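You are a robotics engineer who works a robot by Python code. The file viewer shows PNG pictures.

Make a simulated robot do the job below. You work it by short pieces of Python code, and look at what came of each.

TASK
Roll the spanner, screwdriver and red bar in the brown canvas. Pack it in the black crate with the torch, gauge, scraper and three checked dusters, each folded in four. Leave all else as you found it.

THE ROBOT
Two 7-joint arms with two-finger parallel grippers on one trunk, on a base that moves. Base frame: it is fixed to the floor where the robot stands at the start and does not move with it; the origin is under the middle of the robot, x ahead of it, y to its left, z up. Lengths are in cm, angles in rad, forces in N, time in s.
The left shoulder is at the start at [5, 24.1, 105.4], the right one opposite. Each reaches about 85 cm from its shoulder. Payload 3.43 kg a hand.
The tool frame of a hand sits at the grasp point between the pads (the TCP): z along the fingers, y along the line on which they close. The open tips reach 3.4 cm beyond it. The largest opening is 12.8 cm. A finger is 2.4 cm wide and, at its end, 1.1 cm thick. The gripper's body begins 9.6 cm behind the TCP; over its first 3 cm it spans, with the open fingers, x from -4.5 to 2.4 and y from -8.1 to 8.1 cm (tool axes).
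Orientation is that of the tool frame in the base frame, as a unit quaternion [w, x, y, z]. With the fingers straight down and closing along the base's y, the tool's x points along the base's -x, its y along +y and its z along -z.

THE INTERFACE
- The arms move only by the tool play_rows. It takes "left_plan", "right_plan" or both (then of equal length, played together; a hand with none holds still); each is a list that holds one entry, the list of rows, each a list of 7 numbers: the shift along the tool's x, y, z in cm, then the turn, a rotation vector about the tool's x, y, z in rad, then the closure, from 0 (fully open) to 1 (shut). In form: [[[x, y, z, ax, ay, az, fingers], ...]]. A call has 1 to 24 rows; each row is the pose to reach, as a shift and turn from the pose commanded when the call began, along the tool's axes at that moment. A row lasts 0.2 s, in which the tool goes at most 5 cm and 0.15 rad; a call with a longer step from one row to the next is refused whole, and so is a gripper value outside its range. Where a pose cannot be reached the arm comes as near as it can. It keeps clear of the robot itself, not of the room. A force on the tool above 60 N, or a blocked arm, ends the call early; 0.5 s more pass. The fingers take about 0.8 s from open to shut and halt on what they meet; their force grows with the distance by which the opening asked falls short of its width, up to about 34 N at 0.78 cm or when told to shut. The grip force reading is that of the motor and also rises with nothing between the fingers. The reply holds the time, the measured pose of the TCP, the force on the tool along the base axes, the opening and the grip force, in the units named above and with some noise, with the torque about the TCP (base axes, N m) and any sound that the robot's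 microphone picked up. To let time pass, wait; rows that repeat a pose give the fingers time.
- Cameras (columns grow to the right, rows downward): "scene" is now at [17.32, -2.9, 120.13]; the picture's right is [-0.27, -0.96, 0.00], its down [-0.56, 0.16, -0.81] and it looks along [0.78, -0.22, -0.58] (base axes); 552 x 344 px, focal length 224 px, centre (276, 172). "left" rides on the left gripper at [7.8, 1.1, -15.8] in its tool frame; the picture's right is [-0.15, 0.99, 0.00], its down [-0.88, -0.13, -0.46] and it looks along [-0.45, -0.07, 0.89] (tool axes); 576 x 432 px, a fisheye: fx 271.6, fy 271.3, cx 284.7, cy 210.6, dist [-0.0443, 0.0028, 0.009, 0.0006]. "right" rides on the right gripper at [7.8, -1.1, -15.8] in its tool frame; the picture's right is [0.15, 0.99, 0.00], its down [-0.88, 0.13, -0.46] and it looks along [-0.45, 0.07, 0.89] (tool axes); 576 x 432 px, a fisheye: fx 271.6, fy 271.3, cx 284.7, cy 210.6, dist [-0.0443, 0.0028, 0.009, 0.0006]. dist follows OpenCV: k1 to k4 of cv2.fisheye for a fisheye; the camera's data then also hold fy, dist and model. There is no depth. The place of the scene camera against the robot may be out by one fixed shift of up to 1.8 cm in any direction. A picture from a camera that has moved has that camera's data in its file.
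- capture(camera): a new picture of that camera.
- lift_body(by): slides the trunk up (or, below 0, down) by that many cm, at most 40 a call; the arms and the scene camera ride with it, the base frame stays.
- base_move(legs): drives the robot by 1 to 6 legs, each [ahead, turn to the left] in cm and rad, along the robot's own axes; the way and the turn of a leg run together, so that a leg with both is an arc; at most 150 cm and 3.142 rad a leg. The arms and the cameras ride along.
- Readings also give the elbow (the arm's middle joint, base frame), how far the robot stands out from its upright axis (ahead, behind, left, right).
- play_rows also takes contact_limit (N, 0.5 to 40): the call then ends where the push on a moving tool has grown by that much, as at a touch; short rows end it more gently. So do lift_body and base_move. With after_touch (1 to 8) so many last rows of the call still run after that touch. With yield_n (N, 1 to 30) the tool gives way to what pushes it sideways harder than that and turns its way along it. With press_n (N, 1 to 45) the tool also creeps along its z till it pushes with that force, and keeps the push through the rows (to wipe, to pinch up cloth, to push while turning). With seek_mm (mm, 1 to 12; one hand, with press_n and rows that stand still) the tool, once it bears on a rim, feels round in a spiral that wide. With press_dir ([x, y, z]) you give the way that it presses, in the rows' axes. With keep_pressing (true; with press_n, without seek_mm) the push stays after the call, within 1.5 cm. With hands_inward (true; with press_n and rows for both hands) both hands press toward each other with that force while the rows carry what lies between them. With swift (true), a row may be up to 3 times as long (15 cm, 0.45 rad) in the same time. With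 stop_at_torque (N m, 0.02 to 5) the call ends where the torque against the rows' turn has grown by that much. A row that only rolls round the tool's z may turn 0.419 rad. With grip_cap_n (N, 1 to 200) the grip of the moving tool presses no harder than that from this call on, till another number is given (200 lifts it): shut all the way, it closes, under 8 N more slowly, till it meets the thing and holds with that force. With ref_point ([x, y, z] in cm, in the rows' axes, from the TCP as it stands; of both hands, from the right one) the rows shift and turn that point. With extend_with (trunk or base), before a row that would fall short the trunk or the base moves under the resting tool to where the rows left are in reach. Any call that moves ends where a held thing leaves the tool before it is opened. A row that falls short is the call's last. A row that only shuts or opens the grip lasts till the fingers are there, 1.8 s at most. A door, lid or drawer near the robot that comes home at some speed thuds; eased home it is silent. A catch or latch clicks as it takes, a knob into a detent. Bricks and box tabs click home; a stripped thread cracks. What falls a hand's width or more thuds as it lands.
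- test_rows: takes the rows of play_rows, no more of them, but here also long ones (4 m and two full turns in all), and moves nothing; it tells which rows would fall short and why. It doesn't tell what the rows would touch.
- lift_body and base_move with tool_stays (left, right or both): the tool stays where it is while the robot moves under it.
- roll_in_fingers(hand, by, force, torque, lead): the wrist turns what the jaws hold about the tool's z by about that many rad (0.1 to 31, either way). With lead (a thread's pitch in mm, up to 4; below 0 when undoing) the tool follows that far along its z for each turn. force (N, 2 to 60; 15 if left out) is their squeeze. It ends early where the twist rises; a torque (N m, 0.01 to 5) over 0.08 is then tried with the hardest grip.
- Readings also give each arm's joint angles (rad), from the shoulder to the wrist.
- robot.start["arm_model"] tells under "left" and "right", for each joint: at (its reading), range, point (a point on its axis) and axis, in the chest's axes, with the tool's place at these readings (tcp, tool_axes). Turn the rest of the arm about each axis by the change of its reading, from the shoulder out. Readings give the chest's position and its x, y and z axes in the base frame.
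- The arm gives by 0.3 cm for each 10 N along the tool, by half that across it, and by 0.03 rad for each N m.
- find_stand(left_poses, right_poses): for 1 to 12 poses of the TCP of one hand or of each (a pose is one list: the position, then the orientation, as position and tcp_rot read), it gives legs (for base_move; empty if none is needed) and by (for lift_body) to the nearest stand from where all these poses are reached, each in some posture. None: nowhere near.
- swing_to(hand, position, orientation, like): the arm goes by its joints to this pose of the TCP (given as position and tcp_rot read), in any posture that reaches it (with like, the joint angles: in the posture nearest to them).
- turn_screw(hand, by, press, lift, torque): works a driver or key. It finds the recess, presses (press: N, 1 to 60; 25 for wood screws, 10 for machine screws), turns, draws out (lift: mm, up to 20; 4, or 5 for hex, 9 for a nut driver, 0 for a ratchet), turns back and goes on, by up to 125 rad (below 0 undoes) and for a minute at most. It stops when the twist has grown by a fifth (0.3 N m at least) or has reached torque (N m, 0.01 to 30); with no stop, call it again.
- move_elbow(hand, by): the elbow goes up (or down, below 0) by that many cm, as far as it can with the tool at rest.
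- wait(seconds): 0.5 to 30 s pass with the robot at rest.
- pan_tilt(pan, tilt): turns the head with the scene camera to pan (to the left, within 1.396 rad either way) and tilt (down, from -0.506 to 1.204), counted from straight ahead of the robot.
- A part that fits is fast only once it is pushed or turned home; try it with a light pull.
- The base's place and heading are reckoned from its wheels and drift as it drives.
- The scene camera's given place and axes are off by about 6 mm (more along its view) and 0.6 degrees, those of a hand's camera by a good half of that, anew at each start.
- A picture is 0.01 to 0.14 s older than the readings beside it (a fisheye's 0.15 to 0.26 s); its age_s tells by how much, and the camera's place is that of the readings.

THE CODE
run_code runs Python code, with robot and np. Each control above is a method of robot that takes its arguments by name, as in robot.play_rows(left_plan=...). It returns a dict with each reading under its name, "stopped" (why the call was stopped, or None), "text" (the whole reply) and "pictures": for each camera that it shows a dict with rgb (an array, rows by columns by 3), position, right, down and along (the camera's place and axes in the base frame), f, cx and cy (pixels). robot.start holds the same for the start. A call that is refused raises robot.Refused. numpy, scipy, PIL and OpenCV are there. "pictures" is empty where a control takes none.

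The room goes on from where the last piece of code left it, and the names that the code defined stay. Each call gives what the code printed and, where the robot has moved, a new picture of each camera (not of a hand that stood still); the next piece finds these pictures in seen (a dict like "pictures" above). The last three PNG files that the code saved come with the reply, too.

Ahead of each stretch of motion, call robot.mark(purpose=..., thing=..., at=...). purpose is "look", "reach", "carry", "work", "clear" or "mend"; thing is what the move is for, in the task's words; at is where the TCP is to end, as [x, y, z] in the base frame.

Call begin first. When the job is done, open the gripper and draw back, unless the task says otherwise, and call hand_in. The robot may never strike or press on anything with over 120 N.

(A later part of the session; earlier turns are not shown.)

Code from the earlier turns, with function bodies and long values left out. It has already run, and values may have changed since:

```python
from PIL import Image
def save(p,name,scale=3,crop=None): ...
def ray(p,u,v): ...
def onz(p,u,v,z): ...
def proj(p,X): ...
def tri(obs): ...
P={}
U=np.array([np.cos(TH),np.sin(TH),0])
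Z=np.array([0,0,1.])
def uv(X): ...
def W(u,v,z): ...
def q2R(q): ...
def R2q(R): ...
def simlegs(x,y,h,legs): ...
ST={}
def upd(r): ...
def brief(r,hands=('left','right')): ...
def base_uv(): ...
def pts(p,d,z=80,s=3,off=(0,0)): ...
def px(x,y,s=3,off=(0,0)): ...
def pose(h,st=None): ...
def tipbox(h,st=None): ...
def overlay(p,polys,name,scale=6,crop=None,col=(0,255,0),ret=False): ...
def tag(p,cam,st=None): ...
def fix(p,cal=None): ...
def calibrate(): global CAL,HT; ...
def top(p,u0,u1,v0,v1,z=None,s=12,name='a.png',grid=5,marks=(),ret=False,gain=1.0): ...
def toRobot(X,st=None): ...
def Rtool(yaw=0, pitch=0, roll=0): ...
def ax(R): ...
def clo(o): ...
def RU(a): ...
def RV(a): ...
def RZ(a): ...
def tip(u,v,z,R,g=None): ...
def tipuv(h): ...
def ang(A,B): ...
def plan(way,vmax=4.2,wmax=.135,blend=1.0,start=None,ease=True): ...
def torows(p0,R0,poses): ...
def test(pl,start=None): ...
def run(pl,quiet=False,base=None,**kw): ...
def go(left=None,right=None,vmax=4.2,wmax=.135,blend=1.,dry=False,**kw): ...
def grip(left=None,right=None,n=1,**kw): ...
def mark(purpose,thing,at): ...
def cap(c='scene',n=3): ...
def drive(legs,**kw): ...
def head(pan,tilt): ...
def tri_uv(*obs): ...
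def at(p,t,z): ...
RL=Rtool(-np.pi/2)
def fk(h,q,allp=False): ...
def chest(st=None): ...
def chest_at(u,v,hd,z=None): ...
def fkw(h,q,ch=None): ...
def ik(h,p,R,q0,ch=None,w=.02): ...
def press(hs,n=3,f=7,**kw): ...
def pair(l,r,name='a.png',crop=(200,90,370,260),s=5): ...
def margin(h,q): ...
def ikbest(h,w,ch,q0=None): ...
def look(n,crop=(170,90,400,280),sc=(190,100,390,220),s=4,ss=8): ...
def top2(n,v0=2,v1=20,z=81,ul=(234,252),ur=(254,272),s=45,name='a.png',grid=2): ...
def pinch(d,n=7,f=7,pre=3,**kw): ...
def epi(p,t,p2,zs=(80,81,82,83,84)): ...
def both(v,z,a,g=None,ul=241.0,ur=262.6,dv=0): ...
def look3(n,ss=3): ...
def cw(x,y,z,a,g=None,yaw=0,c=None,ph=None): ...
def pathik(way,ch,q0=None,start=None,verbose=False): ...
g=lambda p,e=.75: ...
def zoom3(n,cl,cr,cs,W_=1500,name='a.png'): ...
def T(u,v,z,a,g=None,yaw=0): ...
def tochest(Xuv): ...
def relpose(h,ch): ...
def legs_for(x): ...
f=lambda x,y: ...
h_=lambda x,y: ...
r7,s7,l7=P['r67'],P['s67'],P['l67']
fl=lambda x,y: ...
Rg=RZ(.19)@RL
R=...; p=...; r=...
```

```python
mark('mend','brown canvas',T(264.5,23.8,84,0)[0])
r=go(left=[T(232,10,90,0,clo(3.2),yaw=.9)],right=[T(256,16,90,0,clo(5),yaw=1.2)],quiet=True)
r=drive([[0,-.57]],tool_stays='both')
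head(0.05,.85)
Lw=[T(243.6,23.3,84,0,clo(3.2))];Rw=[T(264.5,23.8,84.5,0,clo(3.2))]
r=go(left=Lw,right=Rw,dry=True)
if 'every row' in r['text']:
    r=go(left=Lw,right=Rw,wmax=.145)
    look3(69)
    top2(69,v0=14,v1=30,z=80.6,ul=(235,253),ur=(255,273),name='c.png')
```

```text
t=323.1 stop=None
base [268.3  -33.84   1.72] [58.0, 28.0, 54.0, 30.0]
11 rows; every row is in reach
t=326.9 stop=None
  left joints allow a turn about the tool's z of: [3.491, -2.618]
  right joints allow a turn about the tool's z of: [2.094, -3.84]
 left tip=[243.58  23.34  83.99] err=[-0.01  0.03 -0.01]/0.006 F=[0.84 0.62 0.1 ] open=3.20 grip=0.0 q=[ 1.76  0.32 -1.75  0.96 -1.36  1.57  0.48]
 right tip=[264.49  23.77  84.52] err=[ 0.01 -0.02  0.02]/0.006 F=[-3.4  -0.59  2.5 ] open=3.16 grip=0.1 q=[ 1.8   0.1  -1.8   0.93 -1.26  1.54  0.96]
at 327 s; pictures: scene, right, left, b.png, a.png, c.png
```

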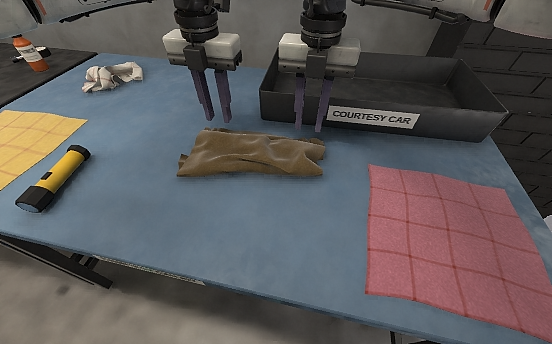

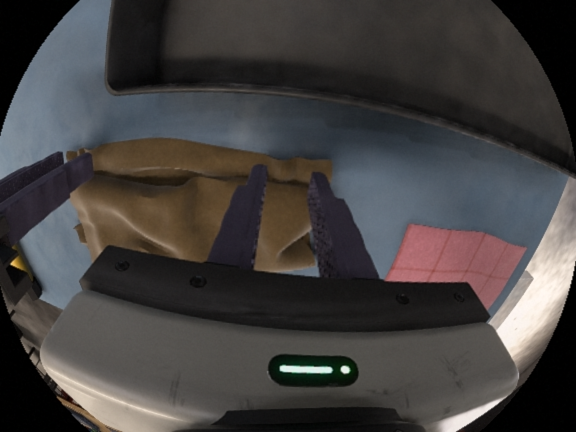

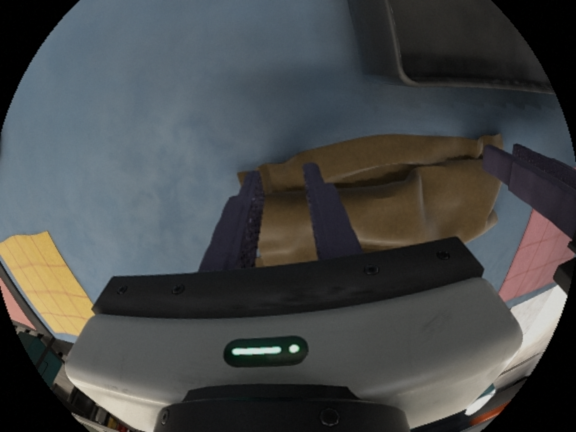

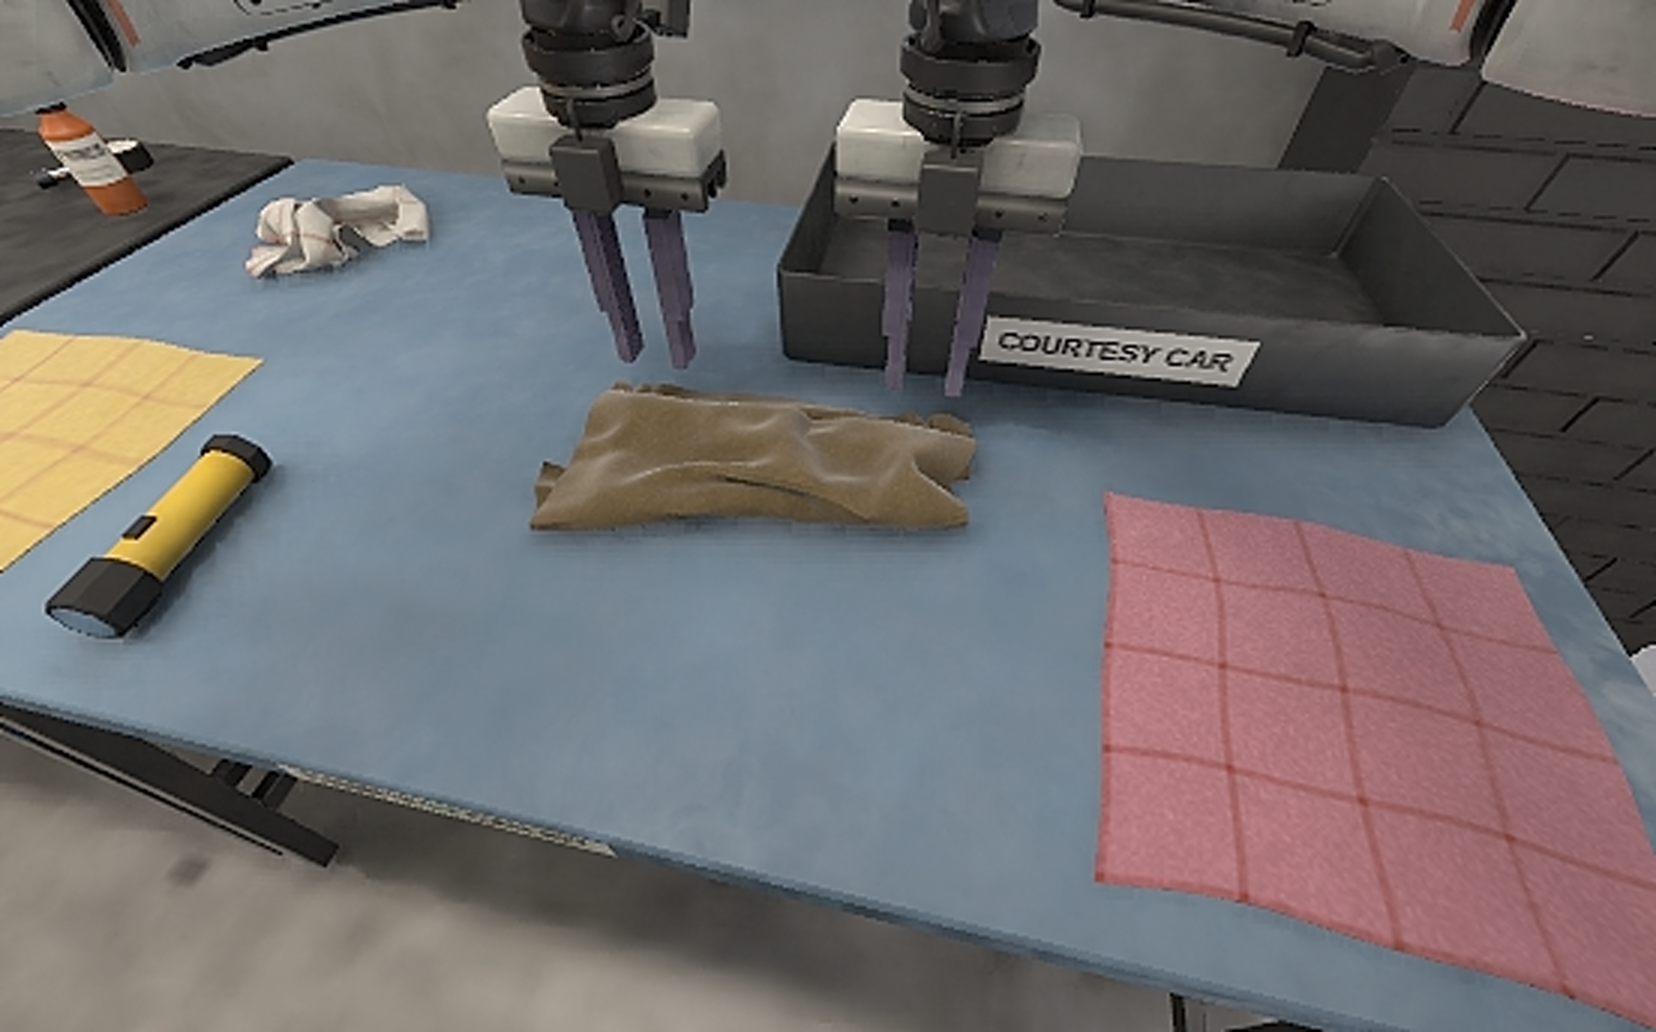

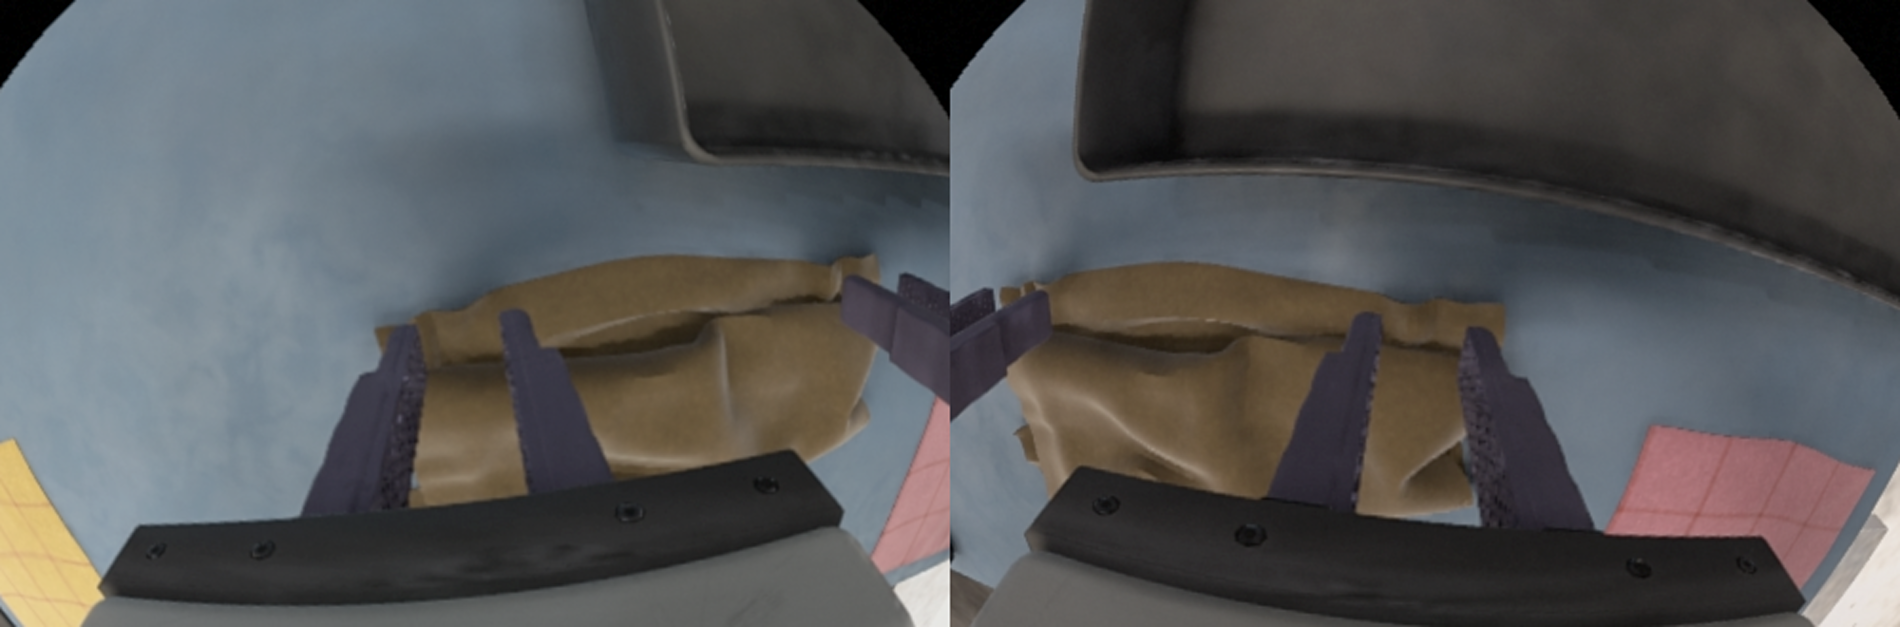

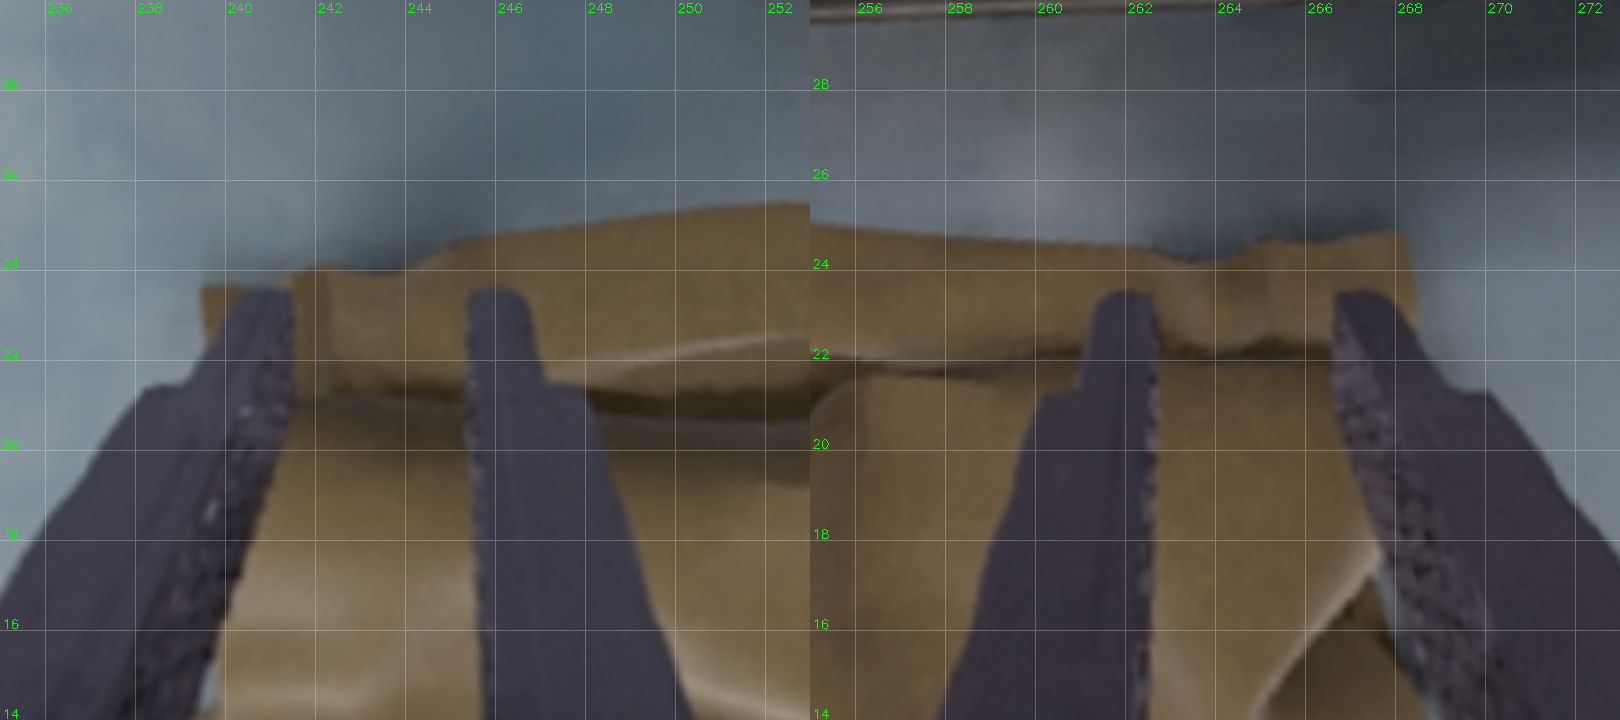

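```python
r=go(left=[T(242.8,23.6,80.4,0)],right=[T(264.9,24.05,80.4,0)],vmax=2,quiet=True)
r=pinch({'left':U*1.1,'right':-U*1.1},grip_cap_n=30)
if min(ST['left_opening'],ST['right_opening'])>.1:
    r=go(left=[T(243.9,22.5,85,0),T(244,16,90,.1),T(244,9,92,.2)],right=[T(263.8,23,85,0),T(263.8,18,90,.1),T(263.8,12.5,92,.2)],vmax=2.2)
look3(70)
```

```text
t=331.1 stop=None
  left_mean force: [-1.49, 0.33, 7.2]
  right_mean force: [-0.22, 1.7, 7.07]
  left joints allow a turn about the tool's z of: [3.491, -2.618]
  right joints allow a turn about the tool's z of: [2.094, -3.84]
 left tip=[243.82  23.59  80.16] err=[-0.12  0.02 -0.21]/0.005 F=[-1.23 -0.13  5.8 ] open=0.20 grip=34.7 q=[ 1.69  0.31 -1.76  0.95 -1.39  1.51  0.47]
 right tip=[263.89  24.03  80.17] err=[ 0.08 -0.08 -0.2 ]/0.008 F=[-0.22  1.2   8.9 ] open=0.24 grip=33.5 q=[ 1.72  0.07 -1.83  0.92 -1.31  1.47  0.98]
t=334.0 stop=None
  left joints allow a turn about the tool's z of: [3.84, -2.094]
  right joints allow a turn about the tool's z of: [1.571, -4.363]
 left tip=[244.04   9.07  91.64] err=[ 0.02  0.08 -0.35]/0.008 F=[ 0.44 -0.05  0.6 ] open=0.20 grip=34.2 q=[ 2.    0.79 -1.67  1.91 -1.38  1.55  0.96]
 right tip=[263.8   12.62  91.82] err=[ 0.    0.15 -0.17]/0.009 F=[-2.11  0.83  0.8 ] open=0.24 grip=34.3 q=[ 2.05  0.26 -1.73  1.63 -1.31  1.5   1.48]
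at 335 s; pictures: scene, right, left, b.png, a.png
```

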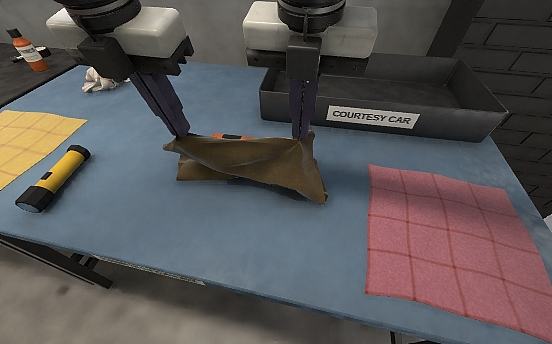

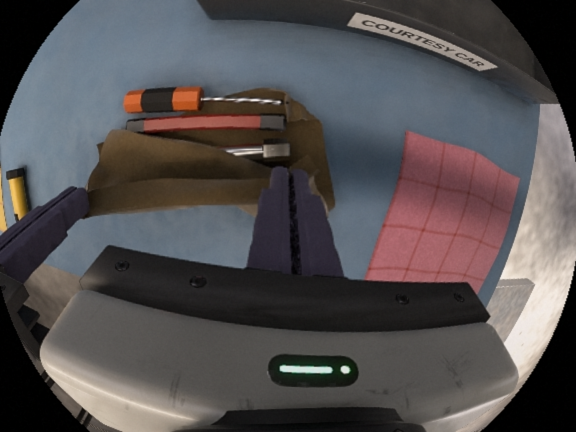

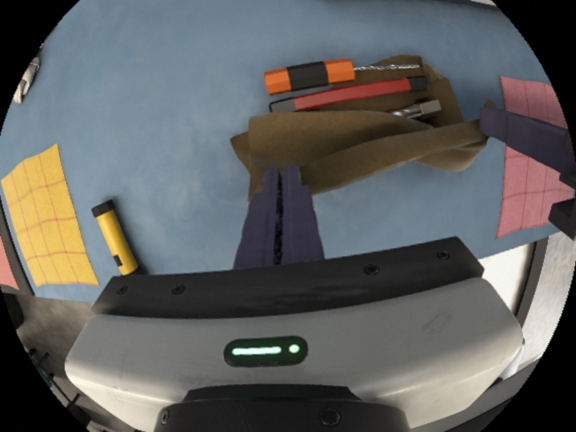

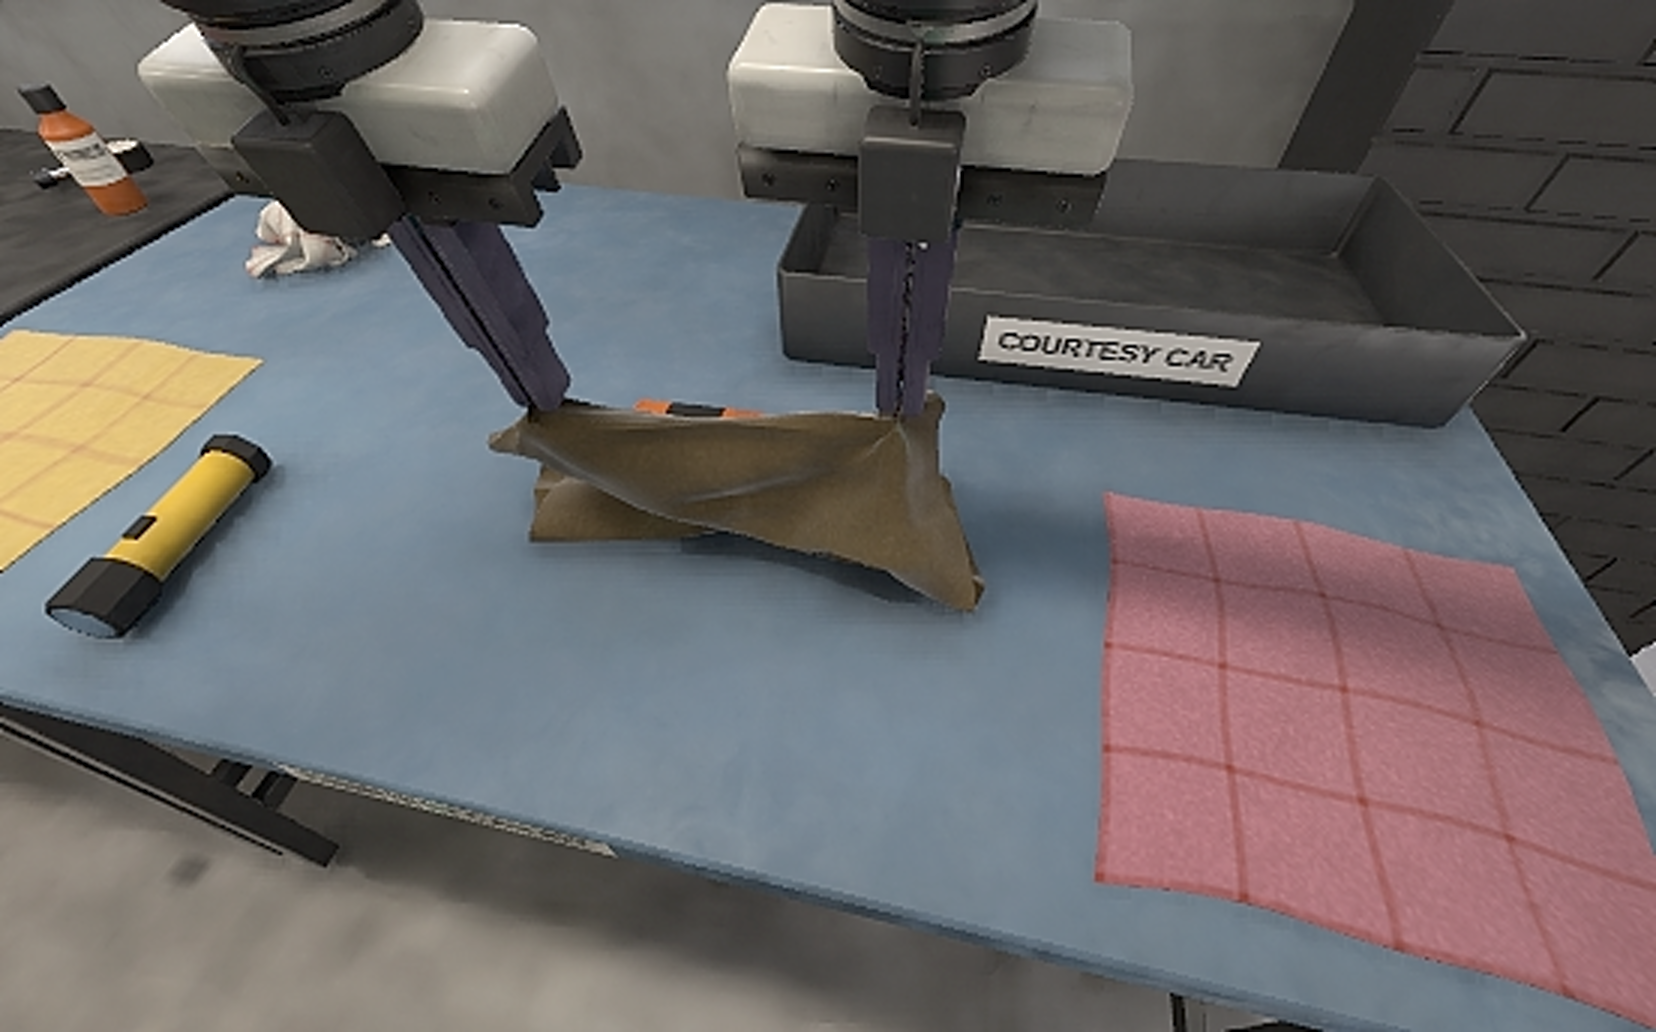

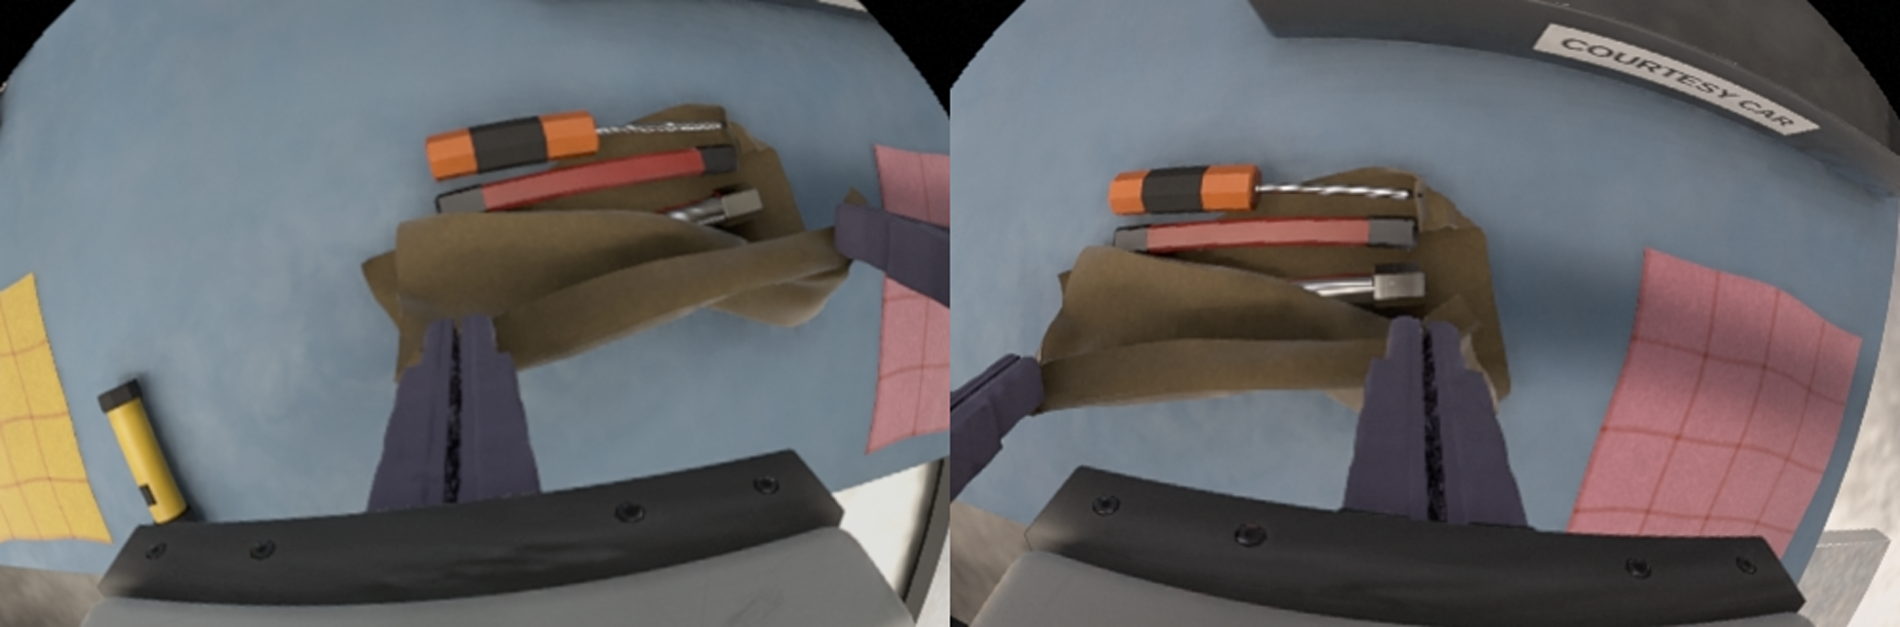

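```python
Image.fromarray(np.vstack([top(P['l70'],236,274,8,28,z=81.2,s=36,grid=2,ret=True,gain=1.3),top(P['r70'],236,274,8,28,z=81.2,s=36,grid=2,ret=True,gain=1.3)])).save('c.png')
r=go(left=[T(244,13,100,.3),T(244,13.5,114,.5)],right=[T(264,14.5,100,.3),T(264.3,14.5,114,.5)],vmax=1.3,dry=True)
```

```text
20 rows; every row is in reach
at 335 s; pictures: scene, c.png
```

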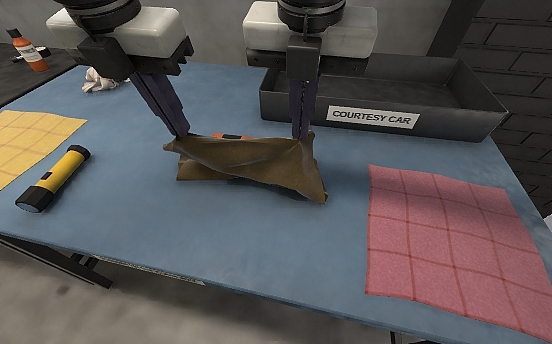

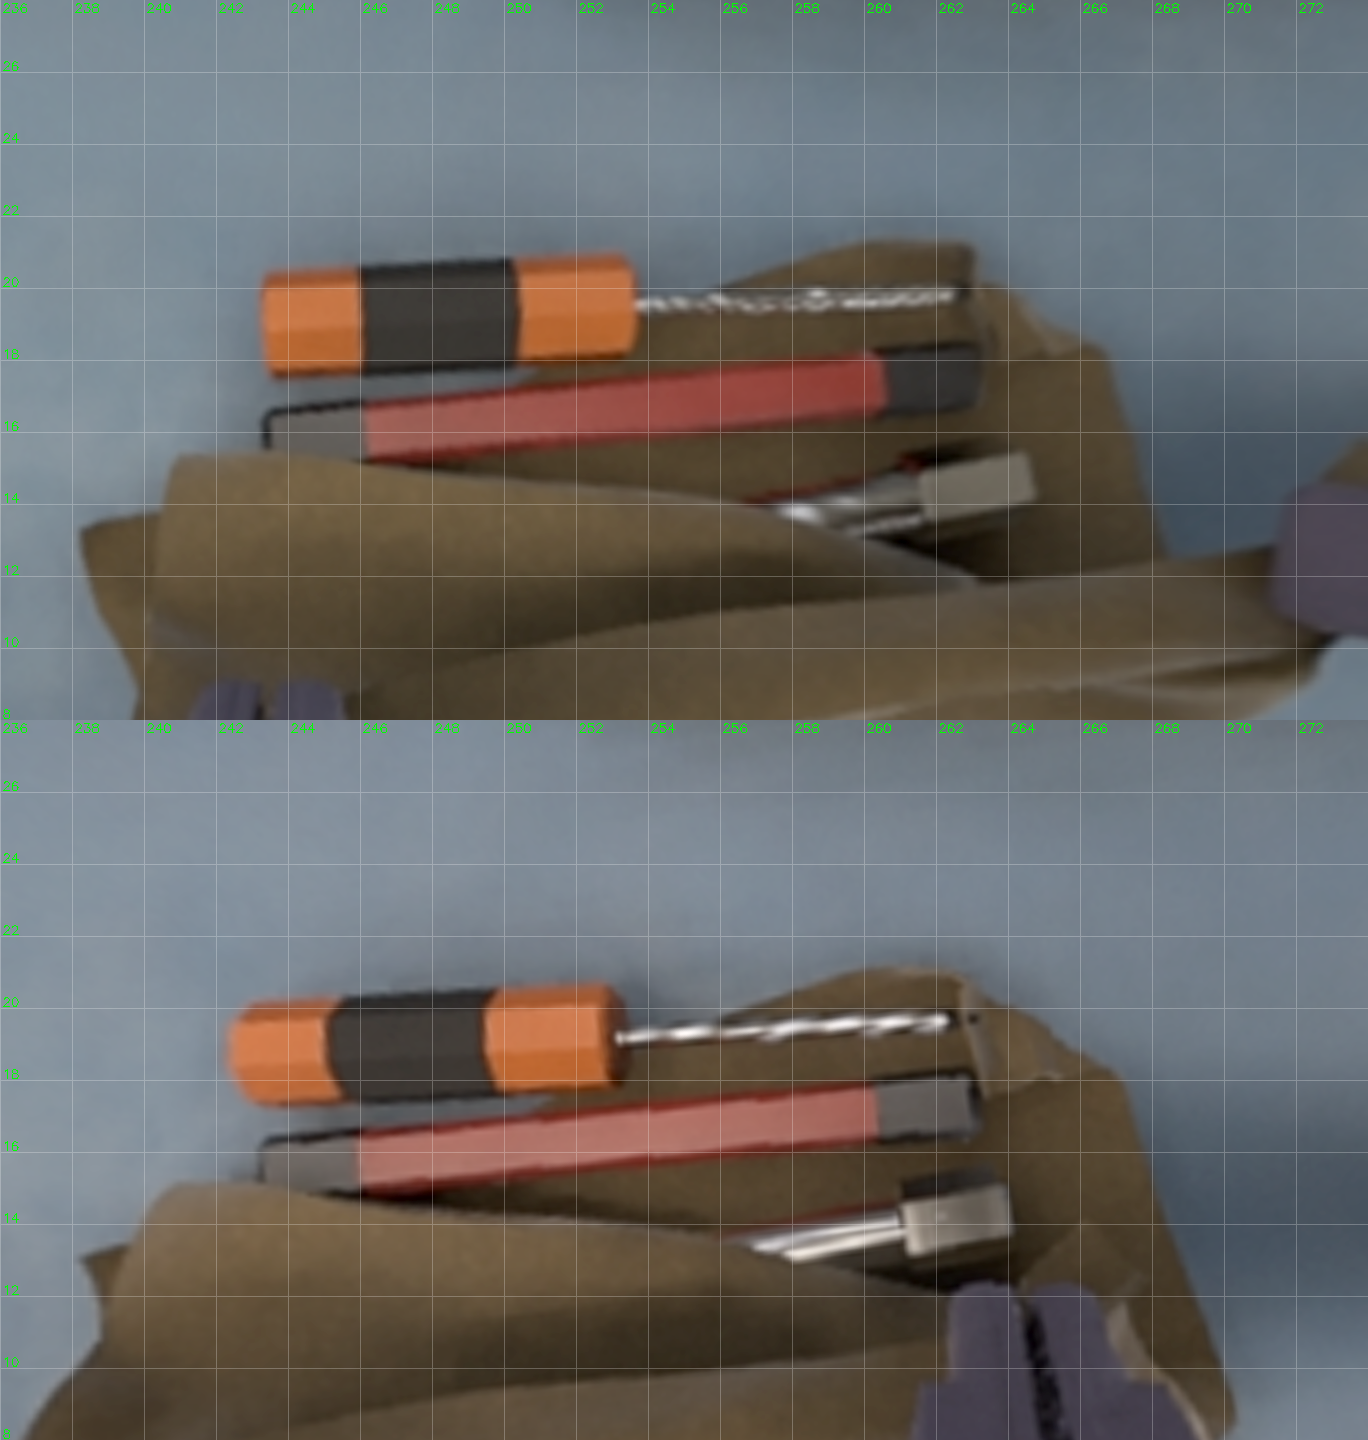

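```python
mark('mend','brown canvas',T(263.8,-17,82,.1)[0])
r=drive([[-15,0]])
print(tipuv('left'),tipuv('right'))
Lw=[T(244.3,-12,86,.15),T(243.6,-17,82,.1)];Rw=[T(264.5,-11,86,.15),T(263.8,-17,82,.1)]
r=go(left=Lw,right=Rw,vmax=2,dry=True)
if 'every row' in r['text']:
    r=go(left=Lw,right=Rw,vmax=2)
look3(71)
```

```text
t=336.8 stop=None
base [270.92 -48.6    1.73] [52.0, 28.0, 51.0, 36.0]
[246.1   -5.91  91.65] [265.83  -2.23  91.84]
11 rows; every row is in reach
t=339.8 stop=None
  left joints allow a turn about the tool's z of: [4.014, -1.92]
  right joints allow a turn about the tool's z of: [1.047, -4.887]
 left tip=[243.61 -17.05  82.  ] err=[ 0.01 -0.06 -0.  ]/0.003 F=[0.99 0.78 0.4 ] open=0.20 grip=33.8 q=[ 1.87  1.06 -1.76  2.32 -1.51  1.48  1.09]
 right tip=[263.79 -17.04  82.  ] err=[-0.03 -0.04 -0.  ]/0.005 F=[-2.65  0.85  1.5 ] open=0.24 grip=34.2 q=[ 1.95  0.13 -1.77  2.   -1.37  1.33  1.96]
at 340 s; pictures: scene, right, left, b.png, a.png
```

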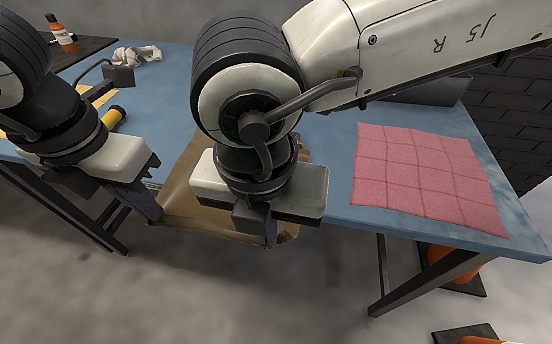

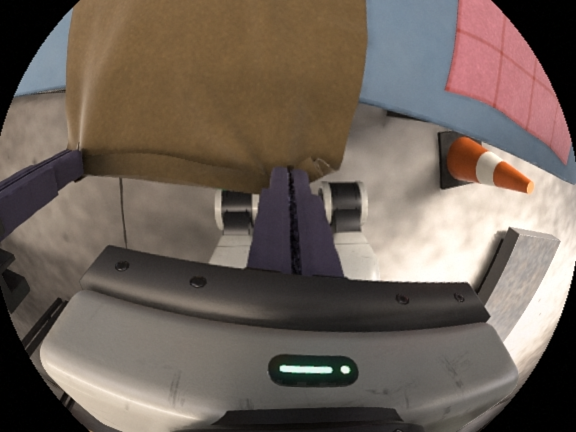

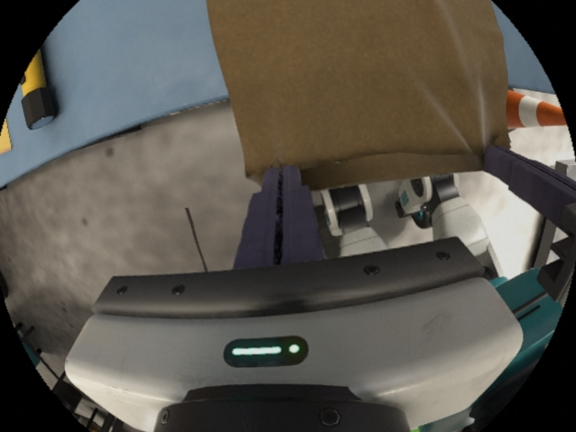

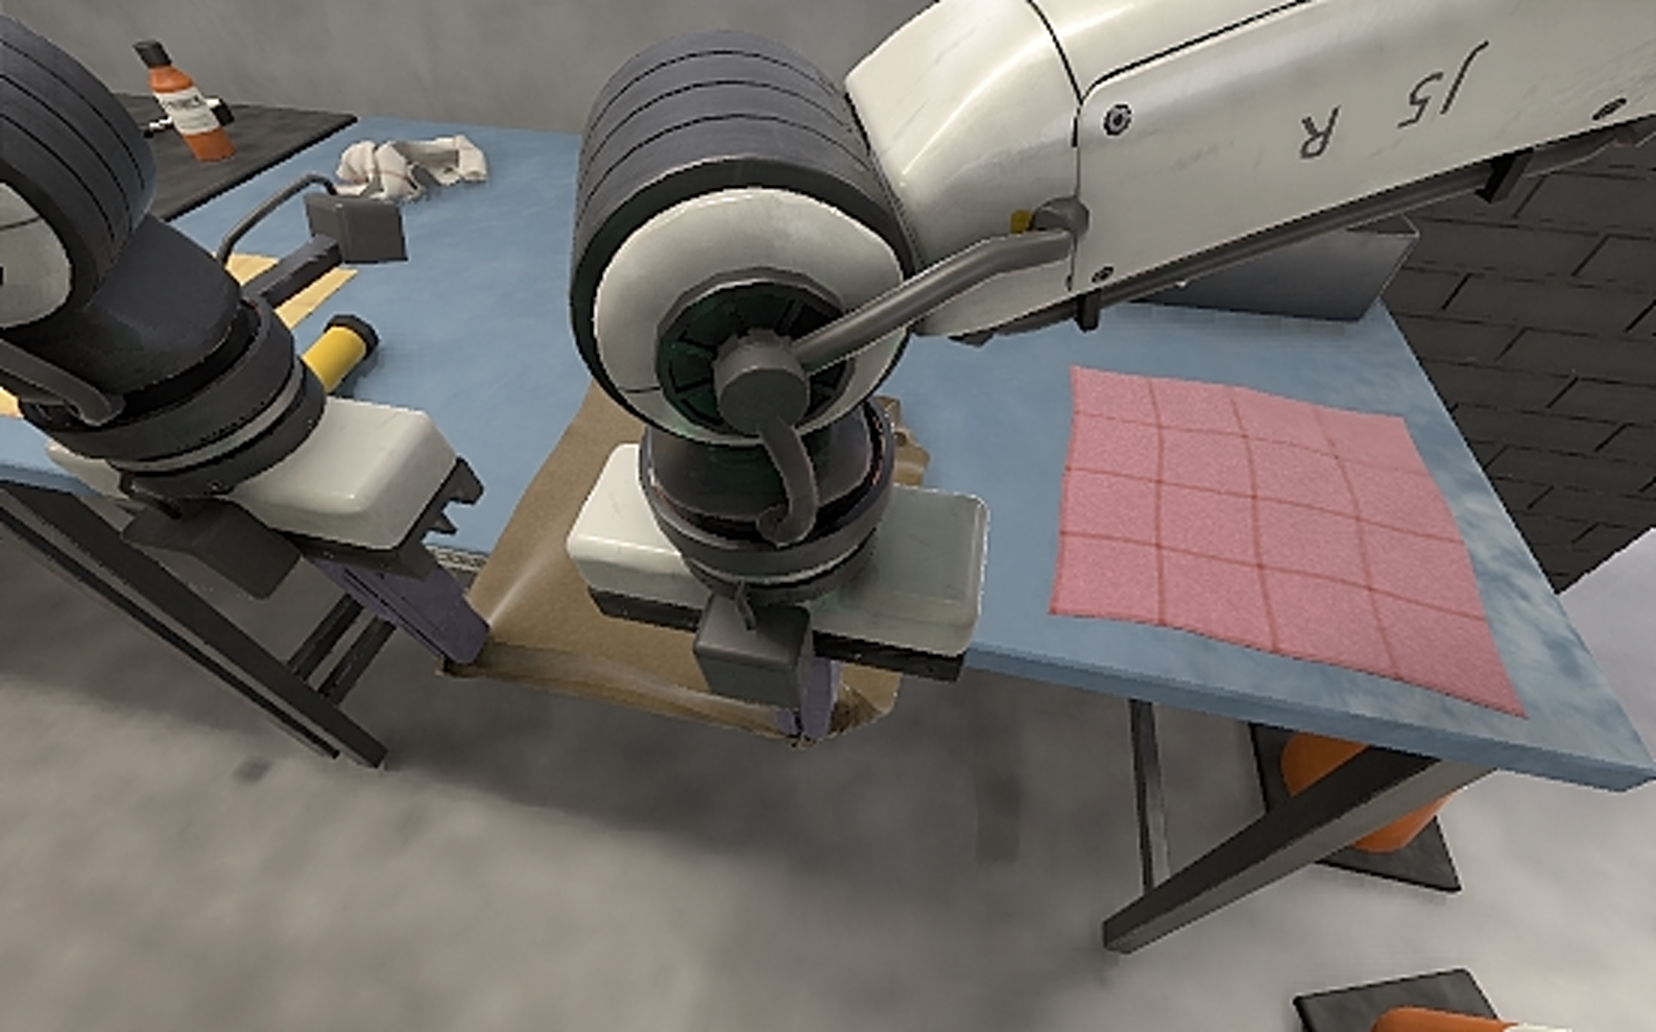

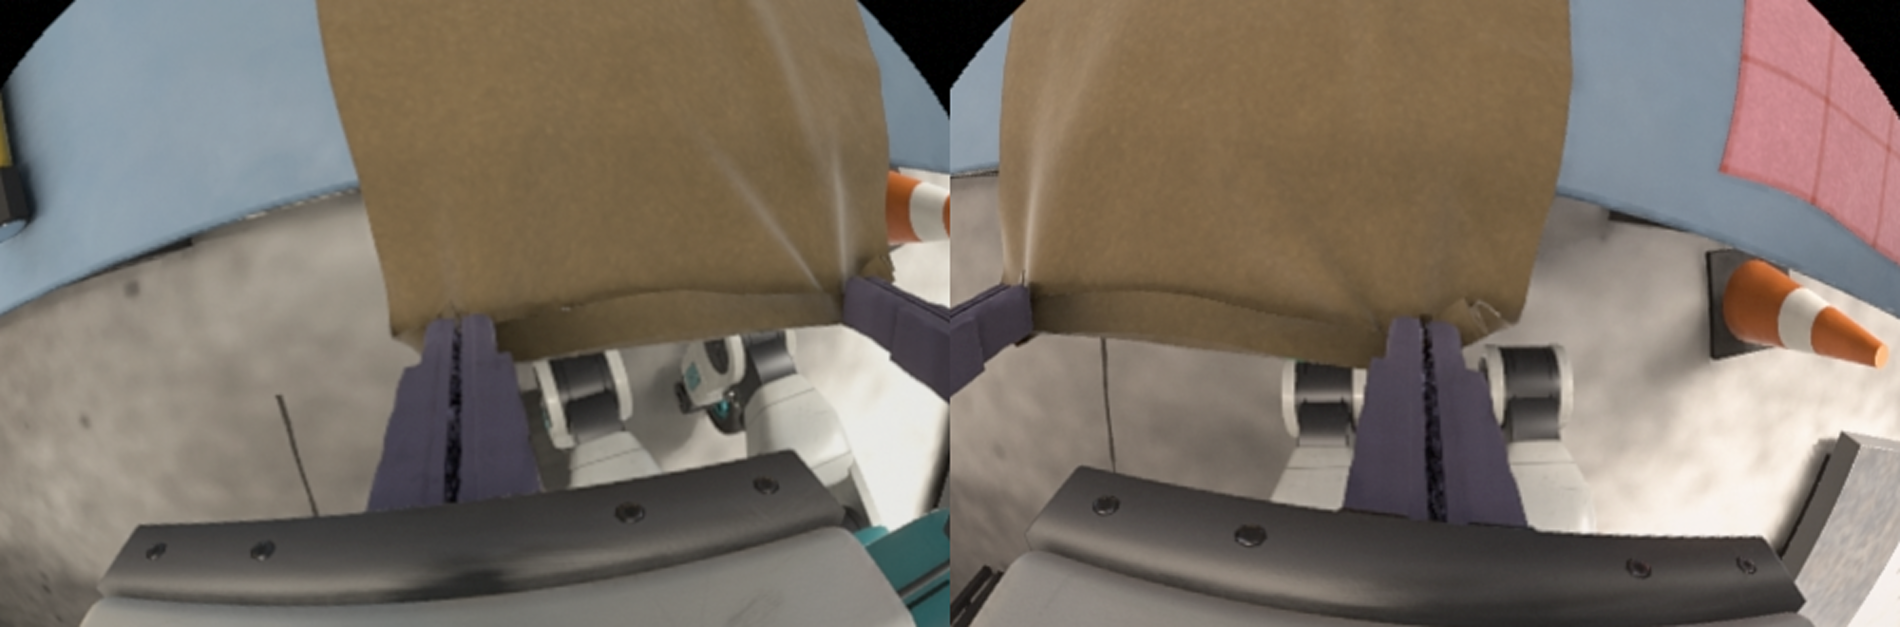

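```python
mark('clear','brown canvas',T(270,10,90,0)[0])
pl={}
for h in('left','right'):
    p,R=pose(h);pl[h]=[(p,R,clo(1.5)),(p+Z*.05,R,clo(3)),(p+Z*.3,R,clo(3.2)),(p+Z*1.5,R,clo(3.2))]
pl1=plan({'left':[T(241,-12,89,0),T(237,-1,90,0,clo(4.6),yaw=.7)],'right':[T(266,-12,89,0),T(270,-1,90,0,clo(6),yaw=-.7)]},start={h:pl[h][-1][:2] for h in pl})
for h in pl: pl[h]+=[(p,R,min(gg,clo(3.2))) for p,R,gg in pl1[h]]
r=run(pl)
r=drive([[12,0]])
look3(72)
top(P['s72'],232,280,-14,28,z=80.5,s=24,name='c.png',gain=1.3,grid=2)
```

```text
t=343.8 stop=None
  left joints allow a turn about the tool's z of: [4.189, -1.745]
  right joints allow a turn about the tool's z of: [1.396, -5.061]
 left tip=[236.97  -1.02  89.91] err=[-0.04  0.01 -0.09]/0.008 F=[1.98 0.4  1.9 ] open=4.72 grip=0.0 q=[ 1.94  0.73 -1.77  1.42 -1.3   1.67  1.22]
 right tip=[270.09  -1.04  89.95] err=[ 0.12 -0.02 -0.05]/0.009 F=[-2.5  -1.33  2.1 ] open=6.04 grip=0.1 q=[ 2.    0.35 -1.8   1.52 -1.16  1.52  1.97]
t=345.3 stop=None
base [268.74 -36.94   1.73] [62.0, 28.0, 50.0, 40.0]
at 345 s; pictures: scene, right, left, b.png, a.png, c.png
```

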